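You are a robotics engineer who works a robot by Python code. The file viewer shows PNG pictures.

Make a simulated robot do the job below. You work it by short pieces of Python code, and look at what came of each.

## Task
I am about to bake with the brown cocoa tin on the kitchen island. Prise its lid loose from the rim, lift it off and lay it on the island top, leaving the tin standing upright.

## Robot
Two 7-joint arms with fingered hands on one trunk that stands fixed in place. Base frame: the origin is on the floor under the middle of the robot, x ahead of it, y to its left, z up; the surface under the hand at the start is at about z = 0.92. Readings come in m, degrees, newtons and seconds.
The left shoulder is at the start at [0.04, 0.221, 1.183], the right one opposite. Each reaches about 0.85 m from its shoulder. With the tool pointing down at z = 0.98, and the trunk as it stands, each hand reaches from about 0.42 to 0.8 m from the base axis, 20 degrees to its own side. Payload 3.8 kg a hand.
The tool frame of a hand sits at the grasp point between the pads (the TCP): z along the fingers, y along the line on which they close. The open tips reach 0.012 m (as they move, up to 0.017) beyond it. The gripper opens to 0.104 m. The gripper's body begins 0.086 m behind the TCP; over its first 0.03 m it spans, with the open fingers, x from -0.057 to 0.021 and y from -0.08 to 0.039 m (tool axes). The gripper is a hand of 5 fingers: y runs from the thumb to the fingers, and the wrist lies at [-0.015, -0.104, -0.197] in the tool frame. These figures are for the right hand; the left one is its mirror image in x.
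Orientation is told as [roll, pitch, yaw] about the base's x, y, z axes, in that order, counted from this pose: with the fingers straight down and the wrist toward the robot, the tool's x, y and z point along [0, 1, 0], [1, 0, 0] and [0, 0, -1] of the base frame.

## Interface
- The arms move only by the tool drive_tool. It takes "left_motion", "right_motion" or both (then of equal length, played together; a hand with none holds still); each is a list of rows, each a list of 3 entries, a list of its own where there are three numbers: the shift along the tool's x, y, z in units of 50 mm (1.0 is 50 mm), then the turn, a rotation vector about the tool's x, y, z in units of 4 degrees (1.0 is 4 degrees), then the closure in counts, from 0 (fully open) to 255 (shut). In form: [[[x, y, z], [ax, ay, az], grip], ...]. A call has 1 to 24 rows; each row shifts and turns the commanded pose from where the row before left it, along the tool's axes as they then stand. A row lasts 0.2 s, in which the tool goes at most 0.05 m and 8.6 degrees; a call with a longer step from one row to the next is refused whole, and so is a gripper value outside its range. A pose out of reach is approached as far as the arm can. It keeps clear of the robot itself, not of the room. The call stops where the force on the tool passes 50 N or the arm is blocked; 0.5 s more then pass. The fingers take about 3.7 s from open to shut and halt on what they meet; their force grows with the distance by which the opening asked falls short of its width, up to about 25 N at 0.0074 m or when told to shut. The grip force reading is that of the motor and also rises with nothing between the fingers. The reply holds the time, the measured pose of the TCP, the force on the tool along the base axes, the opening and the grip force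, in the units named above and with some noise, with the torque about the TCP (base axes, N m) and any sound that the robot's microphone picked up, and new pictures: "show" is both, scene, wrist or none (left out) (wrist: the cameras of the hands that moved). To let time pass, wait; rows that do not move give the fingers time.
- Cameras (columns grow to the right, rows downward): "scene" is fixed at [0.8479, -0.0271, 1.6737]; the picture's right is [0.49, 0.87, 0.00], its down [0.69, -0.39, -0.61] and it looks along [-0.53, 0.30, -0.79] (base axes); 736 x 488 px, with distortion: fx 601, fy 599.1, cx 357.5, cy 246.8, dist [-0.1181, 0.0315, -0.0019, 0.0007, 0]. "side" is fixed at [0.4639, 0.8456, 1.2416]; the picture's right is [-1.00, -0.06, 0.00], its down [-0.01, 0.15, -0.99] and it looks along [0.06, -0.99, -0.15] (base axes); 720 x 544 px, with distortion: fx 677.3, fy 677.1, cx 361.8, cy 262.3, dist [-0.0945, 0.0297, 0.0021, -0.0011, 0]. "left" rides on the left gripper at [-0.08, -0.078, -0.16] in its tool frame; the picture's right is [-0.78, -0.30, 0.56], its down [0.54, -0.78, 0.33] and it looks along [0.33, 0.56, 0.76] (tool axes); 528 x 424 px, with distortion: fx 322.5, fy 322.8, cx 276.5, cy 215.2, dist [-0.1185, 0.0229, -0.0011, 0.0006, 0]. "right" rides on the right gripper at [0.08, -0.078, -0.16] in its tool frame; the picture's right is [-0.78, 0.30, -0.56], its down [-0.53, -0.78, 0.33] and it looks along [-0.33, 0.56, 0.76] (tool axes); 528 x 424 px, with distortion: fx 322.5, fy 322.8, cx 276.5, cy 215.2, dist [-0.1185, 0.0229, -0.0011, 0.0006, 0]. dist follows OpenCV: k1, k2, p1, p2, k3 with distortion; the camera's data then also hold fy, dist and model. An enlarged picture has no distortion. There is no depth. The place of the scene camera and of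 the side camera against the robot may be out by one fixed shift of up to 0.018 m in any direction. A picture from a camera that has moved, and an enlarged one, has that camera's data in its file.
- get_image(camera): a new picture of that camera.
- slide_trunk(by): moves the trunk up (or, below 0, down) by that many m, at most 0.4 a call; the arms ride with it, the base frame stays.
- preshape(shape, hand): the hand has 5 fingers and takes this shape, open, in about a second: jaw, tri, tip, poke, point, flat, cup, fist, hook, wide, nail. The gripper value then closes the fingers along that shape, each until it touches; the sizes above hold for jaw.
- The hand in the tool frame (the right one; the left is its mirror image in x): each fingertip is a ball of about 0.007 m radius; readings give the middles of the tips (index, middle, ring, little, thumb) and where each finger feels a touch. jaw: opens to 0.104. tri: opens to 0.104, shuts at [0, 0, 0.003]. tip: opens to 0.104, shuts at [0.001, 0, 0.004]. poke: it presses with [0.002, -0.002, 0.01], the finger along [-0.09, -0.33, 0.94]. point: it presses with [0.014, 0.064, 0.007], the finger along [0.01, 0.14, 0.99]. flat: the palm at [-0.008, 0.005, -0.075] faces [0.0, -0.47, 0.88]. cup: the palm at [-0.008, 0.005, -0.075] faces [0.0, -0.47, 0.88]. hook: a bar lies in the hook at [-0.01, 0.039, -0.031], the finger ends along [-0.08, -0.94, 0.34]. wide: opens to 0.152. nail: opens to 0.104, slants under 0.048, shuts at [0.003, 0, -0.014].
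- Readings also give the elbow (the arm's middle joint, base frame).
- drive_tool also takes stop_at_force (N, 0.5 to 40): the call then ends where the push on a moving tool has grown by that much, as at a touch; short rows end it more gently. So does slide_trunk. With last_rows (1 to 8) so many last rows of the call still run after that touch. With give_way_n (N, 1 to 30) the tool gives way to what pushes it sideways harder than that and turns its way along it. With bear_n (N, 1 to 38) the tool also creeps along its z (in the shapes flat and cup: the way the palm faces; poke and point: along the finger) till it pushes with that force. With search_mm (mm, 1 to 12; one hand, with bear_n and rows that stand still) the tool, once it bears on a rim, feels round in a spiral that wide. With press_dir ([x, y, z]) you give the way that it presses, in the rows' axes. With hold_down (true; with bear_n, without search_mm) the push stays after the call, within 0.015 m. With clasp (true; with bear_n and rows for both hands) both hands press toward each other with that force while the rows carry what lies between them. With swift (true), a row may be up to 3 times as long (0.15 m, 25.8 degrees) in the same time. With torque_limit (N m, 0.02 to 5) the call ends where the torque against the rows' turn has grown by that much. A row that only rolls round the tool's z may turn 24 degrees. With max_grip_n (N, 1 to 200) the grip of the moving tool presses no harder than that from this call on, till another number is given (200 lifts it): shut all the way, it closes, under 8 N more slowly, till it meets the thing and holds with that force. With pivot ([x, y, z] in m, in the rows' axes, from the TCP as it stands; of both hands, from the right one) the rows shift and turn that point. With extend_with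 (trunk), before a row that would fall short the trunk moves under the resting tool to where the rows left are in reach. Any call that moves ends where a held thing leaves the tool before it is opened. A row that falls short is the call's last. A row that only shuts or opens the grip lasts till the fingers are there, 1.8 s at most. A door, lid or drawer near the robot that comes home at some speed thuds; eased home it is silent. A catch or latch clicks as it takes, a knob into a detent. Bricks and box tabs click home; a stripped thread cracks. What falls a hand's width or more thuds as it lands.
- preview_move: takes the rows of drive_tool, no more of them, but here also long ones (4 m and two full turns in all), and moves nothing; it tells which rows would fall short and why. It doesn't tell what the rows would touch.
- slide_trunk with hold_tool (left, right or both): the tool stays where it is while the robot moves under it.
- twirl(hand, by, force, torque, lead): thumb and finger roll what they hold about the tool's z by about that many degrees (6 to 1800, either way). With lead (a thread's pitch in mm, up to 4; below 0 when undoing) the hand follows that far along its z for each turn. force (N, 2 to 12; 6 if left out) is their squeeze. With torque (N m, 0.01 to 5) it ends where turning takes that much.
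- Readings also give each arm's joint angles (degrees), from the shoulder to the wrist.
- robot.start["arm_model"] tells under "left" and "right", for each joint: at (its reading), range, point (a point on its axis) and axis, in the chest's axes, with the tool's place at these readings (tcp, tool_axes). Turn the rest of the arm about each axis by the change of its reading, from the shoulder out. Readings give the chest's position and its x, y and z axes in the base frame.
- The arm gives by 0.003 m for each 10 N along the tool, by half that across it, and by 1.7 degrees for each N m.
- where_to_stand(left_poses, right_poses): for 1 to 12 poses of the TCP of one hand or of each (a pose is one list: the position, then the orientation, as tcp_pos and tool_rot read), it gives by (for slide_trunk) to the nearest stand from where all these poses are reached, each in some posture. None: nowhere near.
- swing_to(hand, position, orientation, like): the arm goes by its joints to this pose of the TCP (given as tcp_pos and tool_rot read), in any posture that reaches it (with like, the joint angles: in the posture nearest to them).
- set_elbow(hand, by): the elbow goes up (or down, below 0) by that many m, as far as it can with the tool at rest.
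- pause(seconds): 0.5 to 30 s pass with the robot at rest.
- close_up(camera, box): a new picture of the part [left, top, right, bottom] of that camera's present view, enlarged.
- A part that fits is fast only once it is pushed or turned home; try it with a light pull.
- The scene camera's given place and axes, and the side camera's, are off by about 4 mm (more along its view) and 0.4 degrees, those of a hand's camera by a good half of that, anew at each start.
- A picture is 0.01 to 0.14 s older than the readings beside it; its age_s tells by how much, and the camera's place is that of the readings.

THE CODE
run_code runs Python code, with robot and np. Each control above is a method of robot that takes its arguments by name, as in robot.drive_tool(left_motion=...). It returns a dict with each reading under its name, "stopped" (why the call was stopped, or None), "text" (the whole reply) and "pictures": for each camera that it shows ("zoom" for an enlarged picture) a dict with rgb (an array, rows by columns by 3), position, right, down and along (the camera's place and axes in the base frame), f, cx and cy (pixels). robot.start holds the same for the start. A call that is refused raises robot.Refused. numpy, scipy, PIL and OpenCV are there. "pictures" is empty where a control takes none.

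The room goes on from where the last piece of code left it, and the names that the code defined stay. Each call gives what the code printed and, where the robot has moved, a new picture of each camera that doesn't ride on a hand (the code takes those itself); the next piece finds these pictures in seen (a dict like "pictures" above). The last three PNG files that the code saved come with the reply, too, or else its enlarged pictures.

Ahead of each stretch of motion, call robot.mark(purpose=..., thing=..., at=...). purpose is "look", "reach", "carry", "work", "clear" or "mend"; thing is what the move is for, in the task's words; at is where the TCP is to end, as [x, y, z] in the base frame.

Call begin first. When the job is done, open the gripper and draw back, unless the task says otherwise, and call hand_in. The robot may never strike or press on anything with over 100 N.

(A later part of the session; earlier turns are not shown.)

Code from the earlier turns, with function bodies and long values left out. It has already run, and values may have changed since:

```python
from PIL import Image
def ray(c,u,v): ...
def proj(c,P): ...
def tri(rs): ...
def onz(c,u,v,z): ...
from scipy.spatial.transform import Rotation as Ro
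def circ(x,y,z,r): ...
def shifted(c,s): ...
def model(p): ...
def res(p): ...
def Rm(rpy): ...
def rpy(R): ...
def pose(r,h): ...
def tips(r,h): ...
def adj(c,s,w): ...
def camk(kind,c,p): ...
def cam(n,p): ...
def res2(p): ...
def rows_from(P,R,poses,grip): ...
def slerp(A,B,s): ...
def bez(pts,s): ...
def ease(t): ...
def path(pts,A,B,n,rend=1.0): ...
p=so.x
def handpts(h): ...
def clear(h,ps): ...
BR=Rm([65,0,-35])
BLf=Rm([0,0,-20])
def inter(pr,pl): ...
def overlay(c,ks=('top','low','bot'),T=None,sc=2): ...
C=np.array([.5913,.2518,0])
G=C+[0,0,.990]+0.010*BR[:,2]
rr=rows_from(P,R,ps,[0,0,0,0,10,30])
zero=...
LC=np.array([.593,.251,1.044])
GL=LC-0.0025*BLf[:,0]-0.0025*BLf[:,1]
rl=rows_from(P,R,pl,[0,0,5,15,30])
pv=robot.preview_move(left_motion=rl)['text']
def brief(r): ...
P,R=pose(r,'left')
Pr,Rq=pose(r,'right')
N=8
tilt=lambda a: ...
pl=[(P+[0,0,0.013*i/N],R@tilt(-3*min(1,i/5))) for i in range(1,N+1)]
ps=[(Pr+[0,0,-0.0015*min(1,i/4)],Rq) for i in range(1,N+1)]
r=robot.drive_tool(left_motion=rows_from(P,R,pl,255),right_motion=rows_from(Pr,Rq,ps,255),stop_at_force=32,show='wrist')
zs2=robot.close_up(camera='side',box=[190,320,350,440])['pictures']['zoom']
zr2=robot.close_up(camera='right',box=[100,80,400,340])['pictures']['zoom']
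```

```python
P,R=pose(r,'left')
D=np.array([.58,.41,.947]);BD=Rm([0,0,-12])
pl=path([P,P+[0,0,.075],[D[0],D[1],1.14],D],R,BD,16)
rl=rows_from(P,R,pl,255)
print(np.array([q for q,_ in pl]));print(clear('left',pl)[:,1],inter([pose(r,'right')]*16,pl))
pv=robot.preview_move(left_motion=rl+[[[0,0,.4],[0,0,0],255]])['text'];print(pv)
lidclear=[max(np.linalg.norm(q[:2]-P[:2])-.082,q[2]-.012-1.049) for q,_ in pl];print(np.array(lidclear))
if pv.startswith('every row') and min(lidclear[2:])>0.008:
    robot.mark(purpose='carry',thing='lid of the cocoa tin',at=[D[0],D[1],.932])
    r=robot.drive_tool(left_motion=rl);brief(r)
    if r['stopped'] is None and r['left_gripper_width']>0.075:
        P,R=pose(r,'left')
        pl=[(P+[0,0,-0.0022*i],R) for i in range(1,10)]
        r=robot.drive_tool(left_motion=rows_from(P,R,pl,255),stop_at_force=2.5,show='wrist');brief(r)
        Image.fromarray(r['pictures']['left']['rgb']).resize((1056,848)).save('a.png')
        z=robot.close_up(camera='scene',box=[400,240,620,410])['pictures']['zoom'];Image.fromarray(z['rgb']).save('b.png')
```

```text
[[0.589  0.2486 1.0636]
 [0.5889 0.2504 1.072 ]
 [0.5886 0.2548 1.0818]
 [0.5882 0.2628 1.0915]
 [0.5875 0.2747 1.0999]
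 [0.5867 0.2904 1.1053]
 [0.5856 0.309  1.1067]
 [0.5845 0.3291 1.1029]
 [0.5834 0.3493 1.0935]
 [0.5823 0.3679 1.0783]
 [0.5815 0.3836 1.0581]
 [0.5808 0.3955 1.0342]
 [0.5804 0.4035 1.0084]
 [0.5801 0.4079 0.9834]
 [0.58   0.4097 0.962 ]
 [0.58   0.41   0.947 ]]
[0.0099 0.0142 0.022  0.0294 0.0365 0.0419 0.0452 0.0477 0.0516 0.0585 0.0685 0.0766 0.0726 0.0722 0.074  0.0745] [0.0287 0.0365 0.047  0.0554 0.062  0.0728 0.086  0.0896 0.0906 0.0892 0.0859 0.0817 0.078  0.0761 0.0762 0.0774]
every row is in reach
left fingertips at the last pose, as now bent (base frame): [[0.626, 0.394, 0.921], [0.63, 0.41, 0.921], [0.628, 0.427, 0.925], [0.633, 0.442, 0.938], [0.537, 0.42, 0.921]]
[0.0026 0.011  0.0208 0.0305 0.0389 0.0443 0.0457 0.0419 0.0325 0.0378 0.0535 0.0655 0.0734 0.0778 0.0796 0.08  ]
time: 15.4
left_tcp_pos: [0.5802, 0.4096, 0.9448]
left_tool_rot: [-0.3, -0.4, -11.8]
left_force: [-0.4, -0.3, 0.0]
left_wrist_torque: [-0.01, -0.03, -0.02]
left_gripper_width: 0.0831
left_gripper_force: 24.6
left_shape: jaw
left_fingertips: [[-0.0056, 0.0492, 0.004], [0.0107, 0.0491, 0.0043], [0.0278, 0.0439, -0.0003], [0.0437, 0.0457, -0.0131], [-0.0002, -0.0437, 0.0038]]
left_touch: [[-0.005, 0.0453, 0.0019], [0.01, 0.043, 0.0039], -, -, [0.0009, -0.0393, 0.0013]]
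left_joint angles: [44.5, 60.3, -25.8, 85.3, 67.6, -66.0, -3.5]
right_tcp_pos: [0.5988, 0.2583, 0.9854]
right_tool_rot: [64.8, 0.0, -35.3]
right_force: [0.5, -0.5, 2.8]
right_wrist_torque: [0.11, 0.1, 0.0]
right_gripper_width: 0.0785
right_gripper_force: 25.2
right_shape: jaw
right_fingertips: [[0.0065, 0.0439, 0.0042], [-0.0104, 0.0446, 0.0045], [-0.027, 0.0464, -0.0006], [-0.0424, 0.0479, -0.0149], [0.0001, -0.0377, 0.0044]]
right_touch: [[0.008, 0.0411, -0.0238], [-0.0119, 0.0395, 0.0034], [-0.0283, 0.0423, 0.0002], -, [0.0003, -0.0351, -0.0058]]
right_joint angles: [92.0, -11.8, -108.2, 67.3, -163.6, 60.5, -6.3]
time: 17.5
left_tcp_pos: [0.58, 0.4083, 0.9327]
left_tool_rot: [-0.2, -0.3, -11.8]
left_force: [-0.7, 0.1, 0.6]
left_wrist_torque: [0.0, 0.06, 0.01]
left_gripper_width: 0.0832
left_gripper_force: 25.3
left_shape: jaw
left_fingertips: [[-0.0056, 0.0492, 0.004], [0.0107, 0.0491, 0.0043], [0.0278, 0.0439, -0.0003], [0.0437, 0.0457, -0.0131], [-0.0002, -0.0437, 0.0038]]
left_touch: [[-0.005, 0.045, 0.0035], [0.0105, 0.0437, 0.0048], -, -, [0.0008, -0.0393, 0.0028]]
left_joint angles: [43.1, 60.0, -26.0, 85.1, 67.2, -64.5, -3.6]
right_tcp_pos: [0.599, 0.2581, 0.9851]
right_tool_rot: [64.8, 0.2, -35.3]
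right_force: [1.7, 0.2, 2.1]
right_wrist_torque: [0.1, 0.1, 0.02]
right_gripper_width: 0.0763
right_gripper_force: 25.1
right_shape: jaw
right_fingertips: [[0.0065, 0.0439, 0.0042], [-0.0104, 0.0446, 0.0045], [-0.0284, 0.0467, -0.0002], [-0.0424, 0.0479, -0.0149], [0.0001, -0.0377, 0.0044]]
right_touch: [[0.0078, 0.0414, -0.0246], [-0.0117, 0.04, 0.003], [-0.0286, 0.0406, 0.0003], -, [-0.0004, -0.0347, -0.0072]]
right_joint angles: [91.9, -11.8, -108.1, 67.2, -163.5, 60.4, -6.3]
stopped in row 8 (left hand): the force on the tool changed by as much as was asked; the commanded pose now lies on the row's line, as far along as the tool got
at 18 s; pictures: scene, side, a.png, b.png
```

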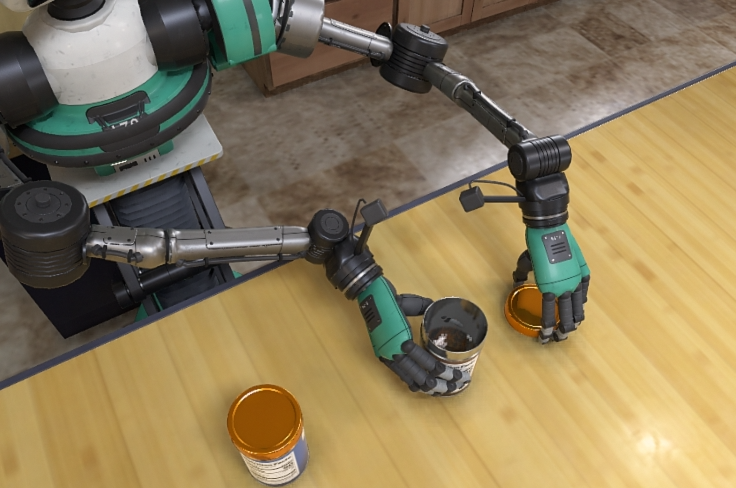

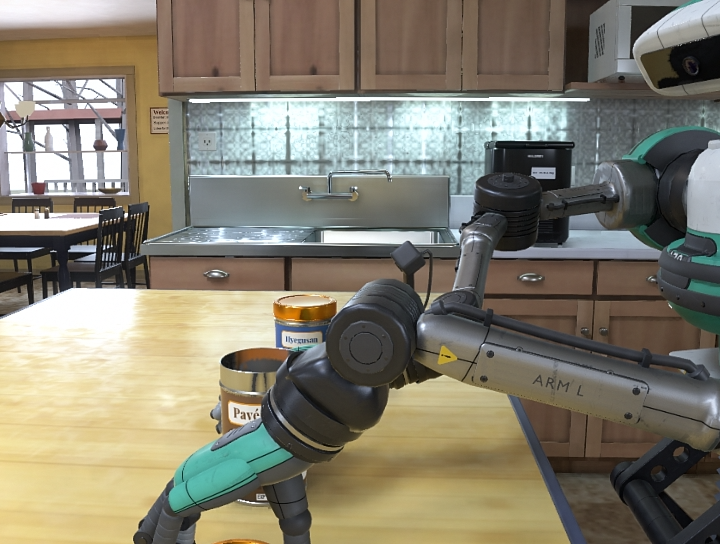

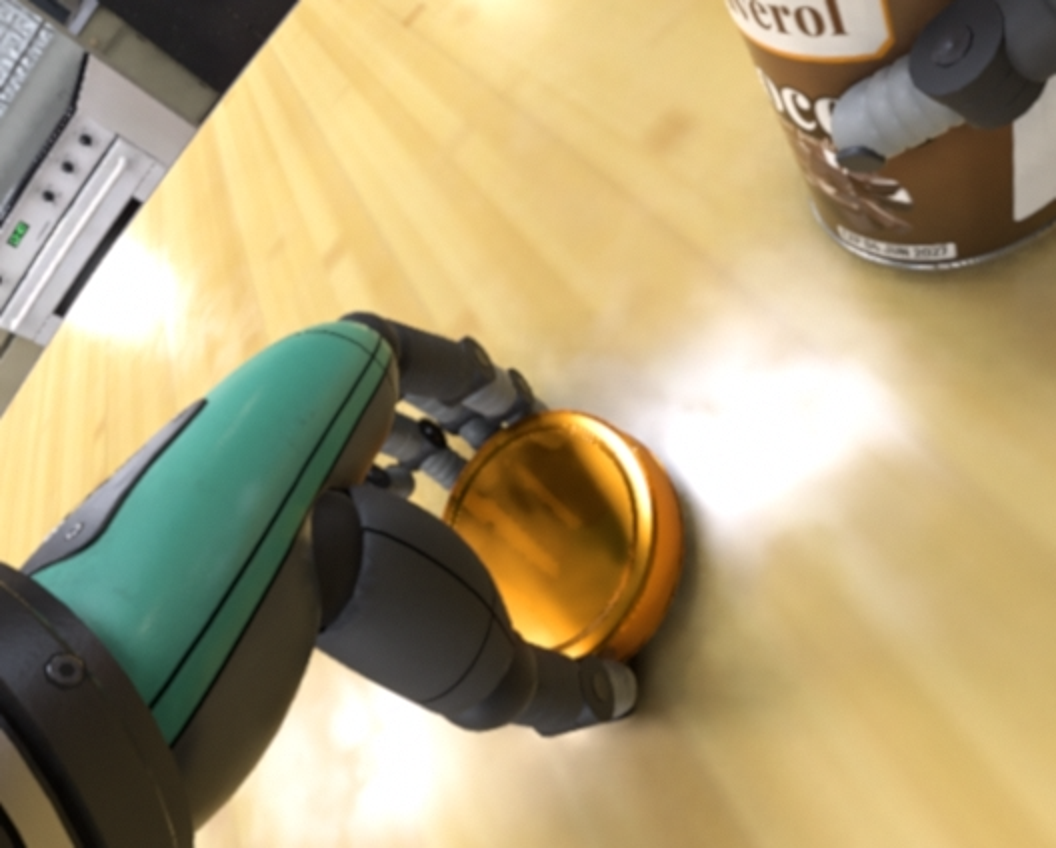

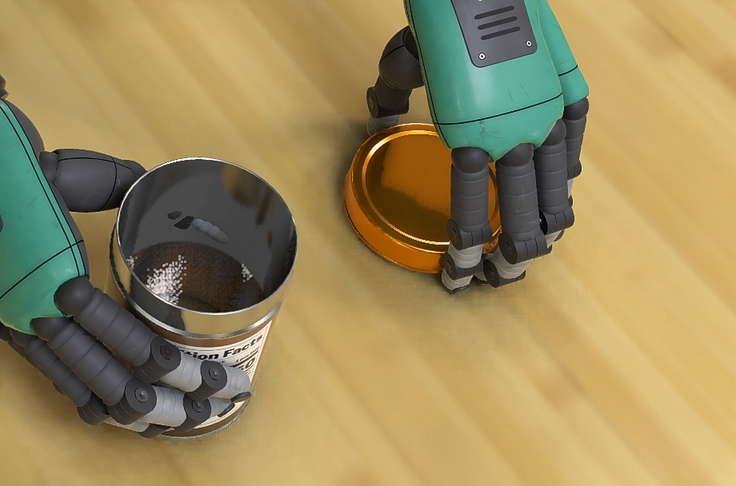

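```python
P,R=pose(r,'left');Pr,Rq=pose(r,'right')
EL=P+[-.03,.01,.15];ER=Pr-0.13*Rq[:,2]+[0,0,.02]
pl=path([P,P+[0,0,.09],EL],R,R,9);ps=path([Pr,Pr-0.09*Rq[:,2],ER],Rq,Rq,9)
rl,rr=rows_from(P,R,pl,0),rows_from(Pr,Rq,ps,0)
print(clear('right',ps),clear('left',pl).min(0),inter(ps,pl).min())
pv=robot.preview_move(left_motion=rl,right_motion=rr)['text'];print(pv)
if pv.startswith('every row'):
    robot.mark(purpose='clear',thing='lid and cocoa tin',at=EL.tolist())
    r=robot.drive_tool(left_motion=[zero(0)],right_motion=[zero(0)]);brief(r)
    if min(r['left_gripper_width'],r['right_gripper_width'])>0.097:
        r=robot.drive_tool(left_motion=rl,right_motion=rr,show='wrist');brief(r)
        W=r['pictures'];Image.fromarray(np.hstack([W['left']['rgb'],W['right']['rgb']])).save('hands.png')
        z=robot.close_up(camera='scene',box=[390,250,610,410])['pictures']['zoom'];Image.fromarray(z['rgb']).save('b.png')
```

```text
[[ 0.0944 -0.0005  0.0235]
 [ 0.085   0.0056  0.0309]
 [ 0.0729  0.0131  0.0406]
 [ 0.0618  0.0238  0.0514]
 [ 0.0531  0.0363  0.0627]
 [ 0.0476  0.0482  0.0735]
 [ 0.0448  0.058   0.0829]
 [ 0.0443  0.0649  0.0902]
 [ 0.0447  0.0689  0.0944]] [0.2915 0.0732 0.0042] 0.08568957486408305
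every row is in reach
left fingertips at the last pose, as now bent (base frame): [[0.597, 0.404, 1.077], [0.6, 0.42, 1.077], [0.598, 0.437, 1.081], [0.603, 0.452, 1.094], [0.507, 0.429, 1.077]]
right fingertips at the last pose, as now bent (base frame): [[0.57, 0.142, 1.065], [0.567, 0.137, 1.05], [0.562, 0.126, 1.036], [0.551, 0.109, 1.029], [0.502, 0.188, 1.06]]
time: 19.7
left_tcp_pos: [0.5803, 0.4085, 0.9324]
left_tool_rot: [-0.2, -0.4, -11.8]
left_force: [-0.9, -1.4, -0.5]
left_mean force: [0.22, 0.04, -0.04]
left_wrist_torque: [0.0, 0.0, 0.03]
left_gripper_width: 0.1038
left_gripper_force: 0.0
left_shape: jaw
left_fingertips: [[-0.0061, 0.0594, 0.0037], [0.011, 0.0596, 0.0036], [0.0284, 0.06, 0.0001], [0.0425, 0.0542, -0.0182], [-0.0008, -0.059, 0.0026]]
left_joint angles: [43.0, 60.0, -26.0, 85.1, 67.2, -64.4, -3.6]
right_tcp_pos: [0.5987, 0.2593, 0.9856]
right_tool_rot: [65.0, 0.0, -35.4]
right_force: [0.4, -0.7, 0.0]
right_mean force: [0.37, -0.2, 0.52]
right_wrist_torque: [-0.01, 0.02, 0.0]
right_gripper_width: 0.0962
right_gripper_force: 0.0
right_shape: jaw
right_fingertips: [[0.0057, 0.0586, 0.0019], [-0.0117, 0.0591, 0.0039], [-0.0278, 0.0603, 0.0001], [-0.043, 0.0541, -0.0182], [-0.0003, -0.0589, 0.0021]]
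right_joint angles: [91.9, -11.8, -108.3, 67.2, -163.7, 60.5, -6.2]
at 20 s; pictures: scene, side
```

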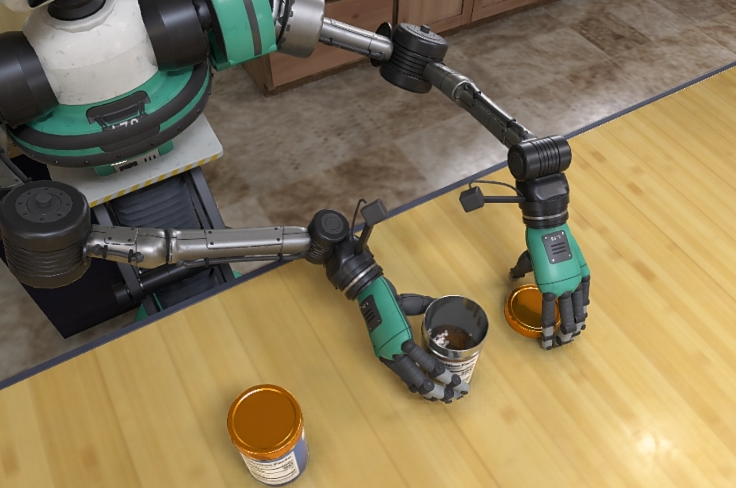

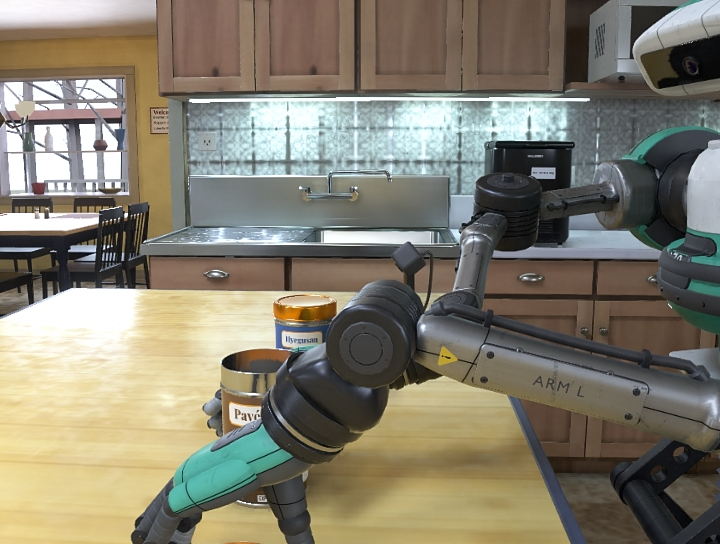

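```python
robot.mark(purpose='clear',thing='lid and cocoa tin',at=EL.tolist())
r=robot.drive_tool(left_motion=rl,right_motion=rr,show='wrist');brief(r)
W=r['pictures'];Image.fromarray(np.hstack([W['left']['rgb'],W['right']['rgb']])).save('hands.png')
z=robot.close_up(camera='scene',box=[390,250,610,410])['pictures']['zoom'];Image.fromarray(z['rgb']).save('b.png')
z=robot.close_up(camera='side',box=[150,320,400,543])['pictures']['zoom'];Image.fromarray(overlay(camk('side',z,p),ks=('top','bot'),sc=1)).save('c.png')
```

```text
time: 22.2
left_tcp_pos: [0.5511, 0.4208, 1.0809]
left_tool_rot: [-0.2, -0.4, -11.8]
left_force: [-0.8, -0.8, 0.2]
left_wrist_torque: [0.03, -0.01, 0.03]
left_gripper_width: 0.1037
left_gripper_force: 0.1
left_shape: jaw
left_fingertips: [[-0.0061, 0.0594, 0.0037], [0.011, 0.0596, 0.0036], [0.0267, 0.0605, -0.0004], [0.0428, 0.0561, -0.0171], [-0.0008, -0.059, 0.0026]]
left_joint angles: [56.6, 64.4, -21.2, 89.6, 72.4, -83.4, -1.5]
right_tcp_pos: [0.5327, 0.1646, 1.0609]
right_tool_rot: [65.0, 0.0, -35.4]
right_force: [-0.1, 0.6, -0.2]
right_wrist_torque: [-0.02, 0.0, 0.03]
right_gripper_width: 0.0962
right_gripper_force: 0.1
right_shape: jaw
right_fingertips: [[0.0057, 0.0586, 0.0019], [-0.0117, 0.0591, 0.0039], [-0.0278, 0.0603, 0.0001], [-0.043, 0.0541, -0.0182], [-0.0003, -0.0589, 0.0021]]
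right_joint angles: [102.7, 10.7, -104.1, 105.7, -159.9, 75.0, -5.9]
at 23 s; pictures: scene, side, hands.png, b.png, c.png
```

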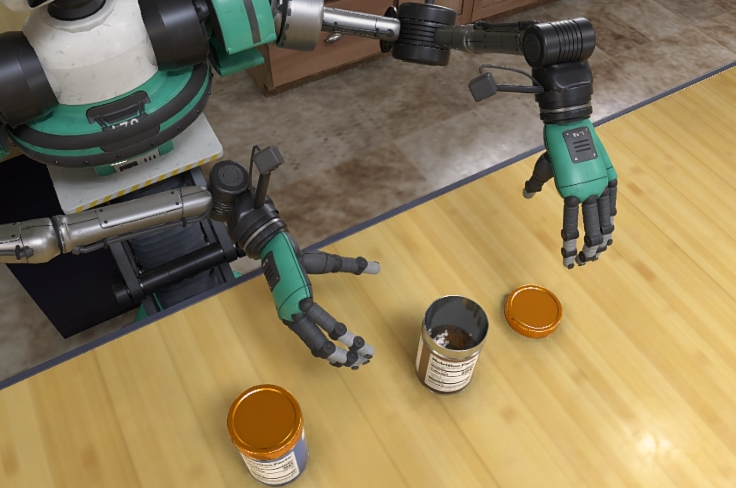

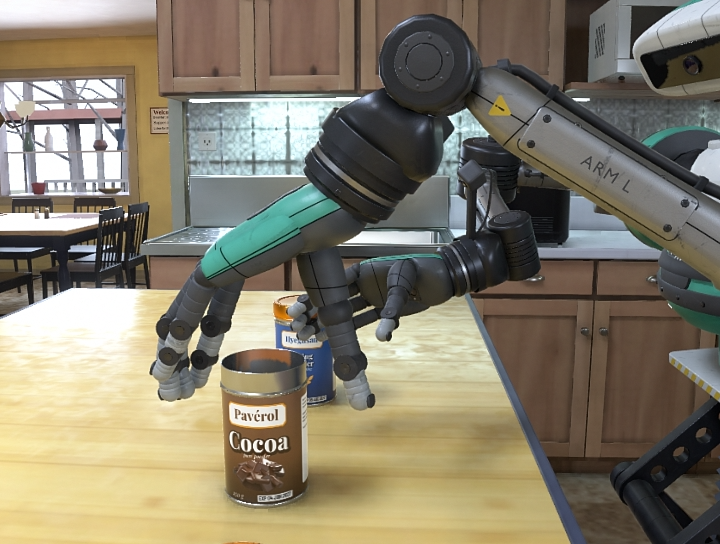

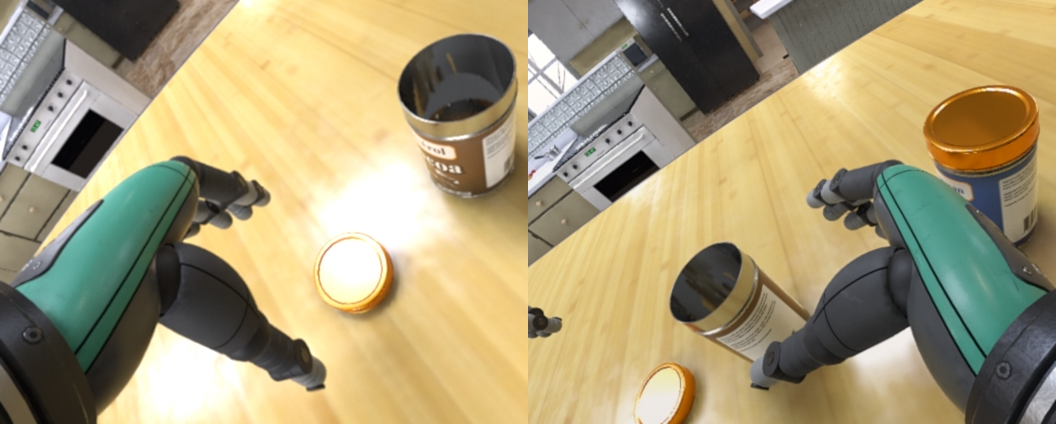

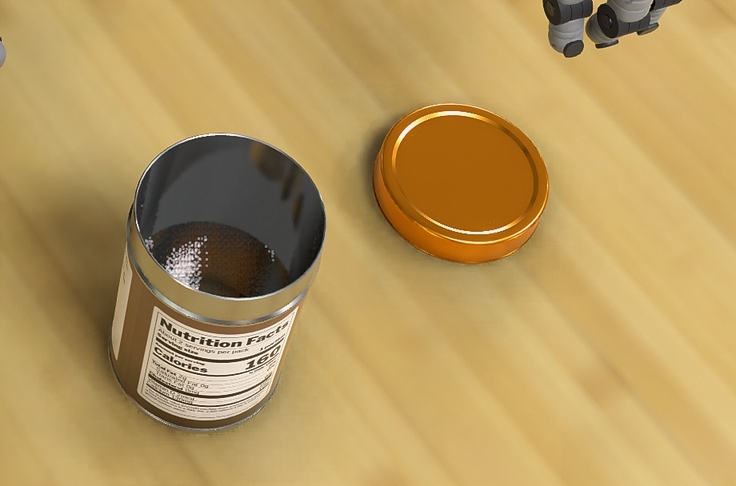

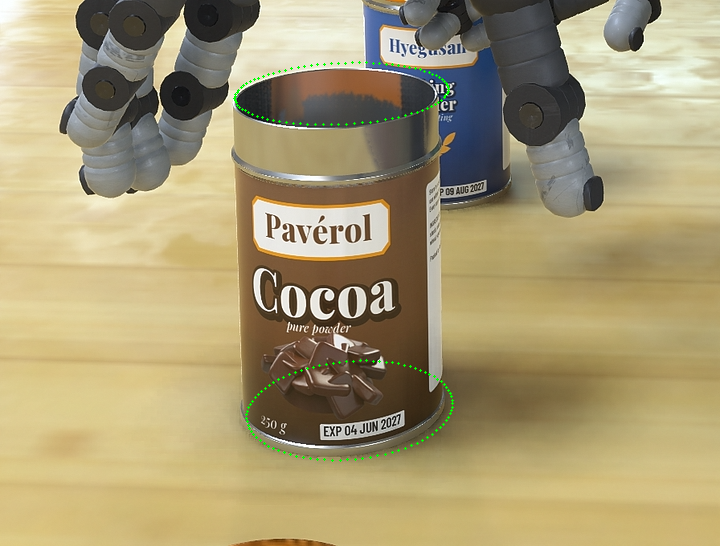

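Request:
hand_in()

```text
Handed in.
```

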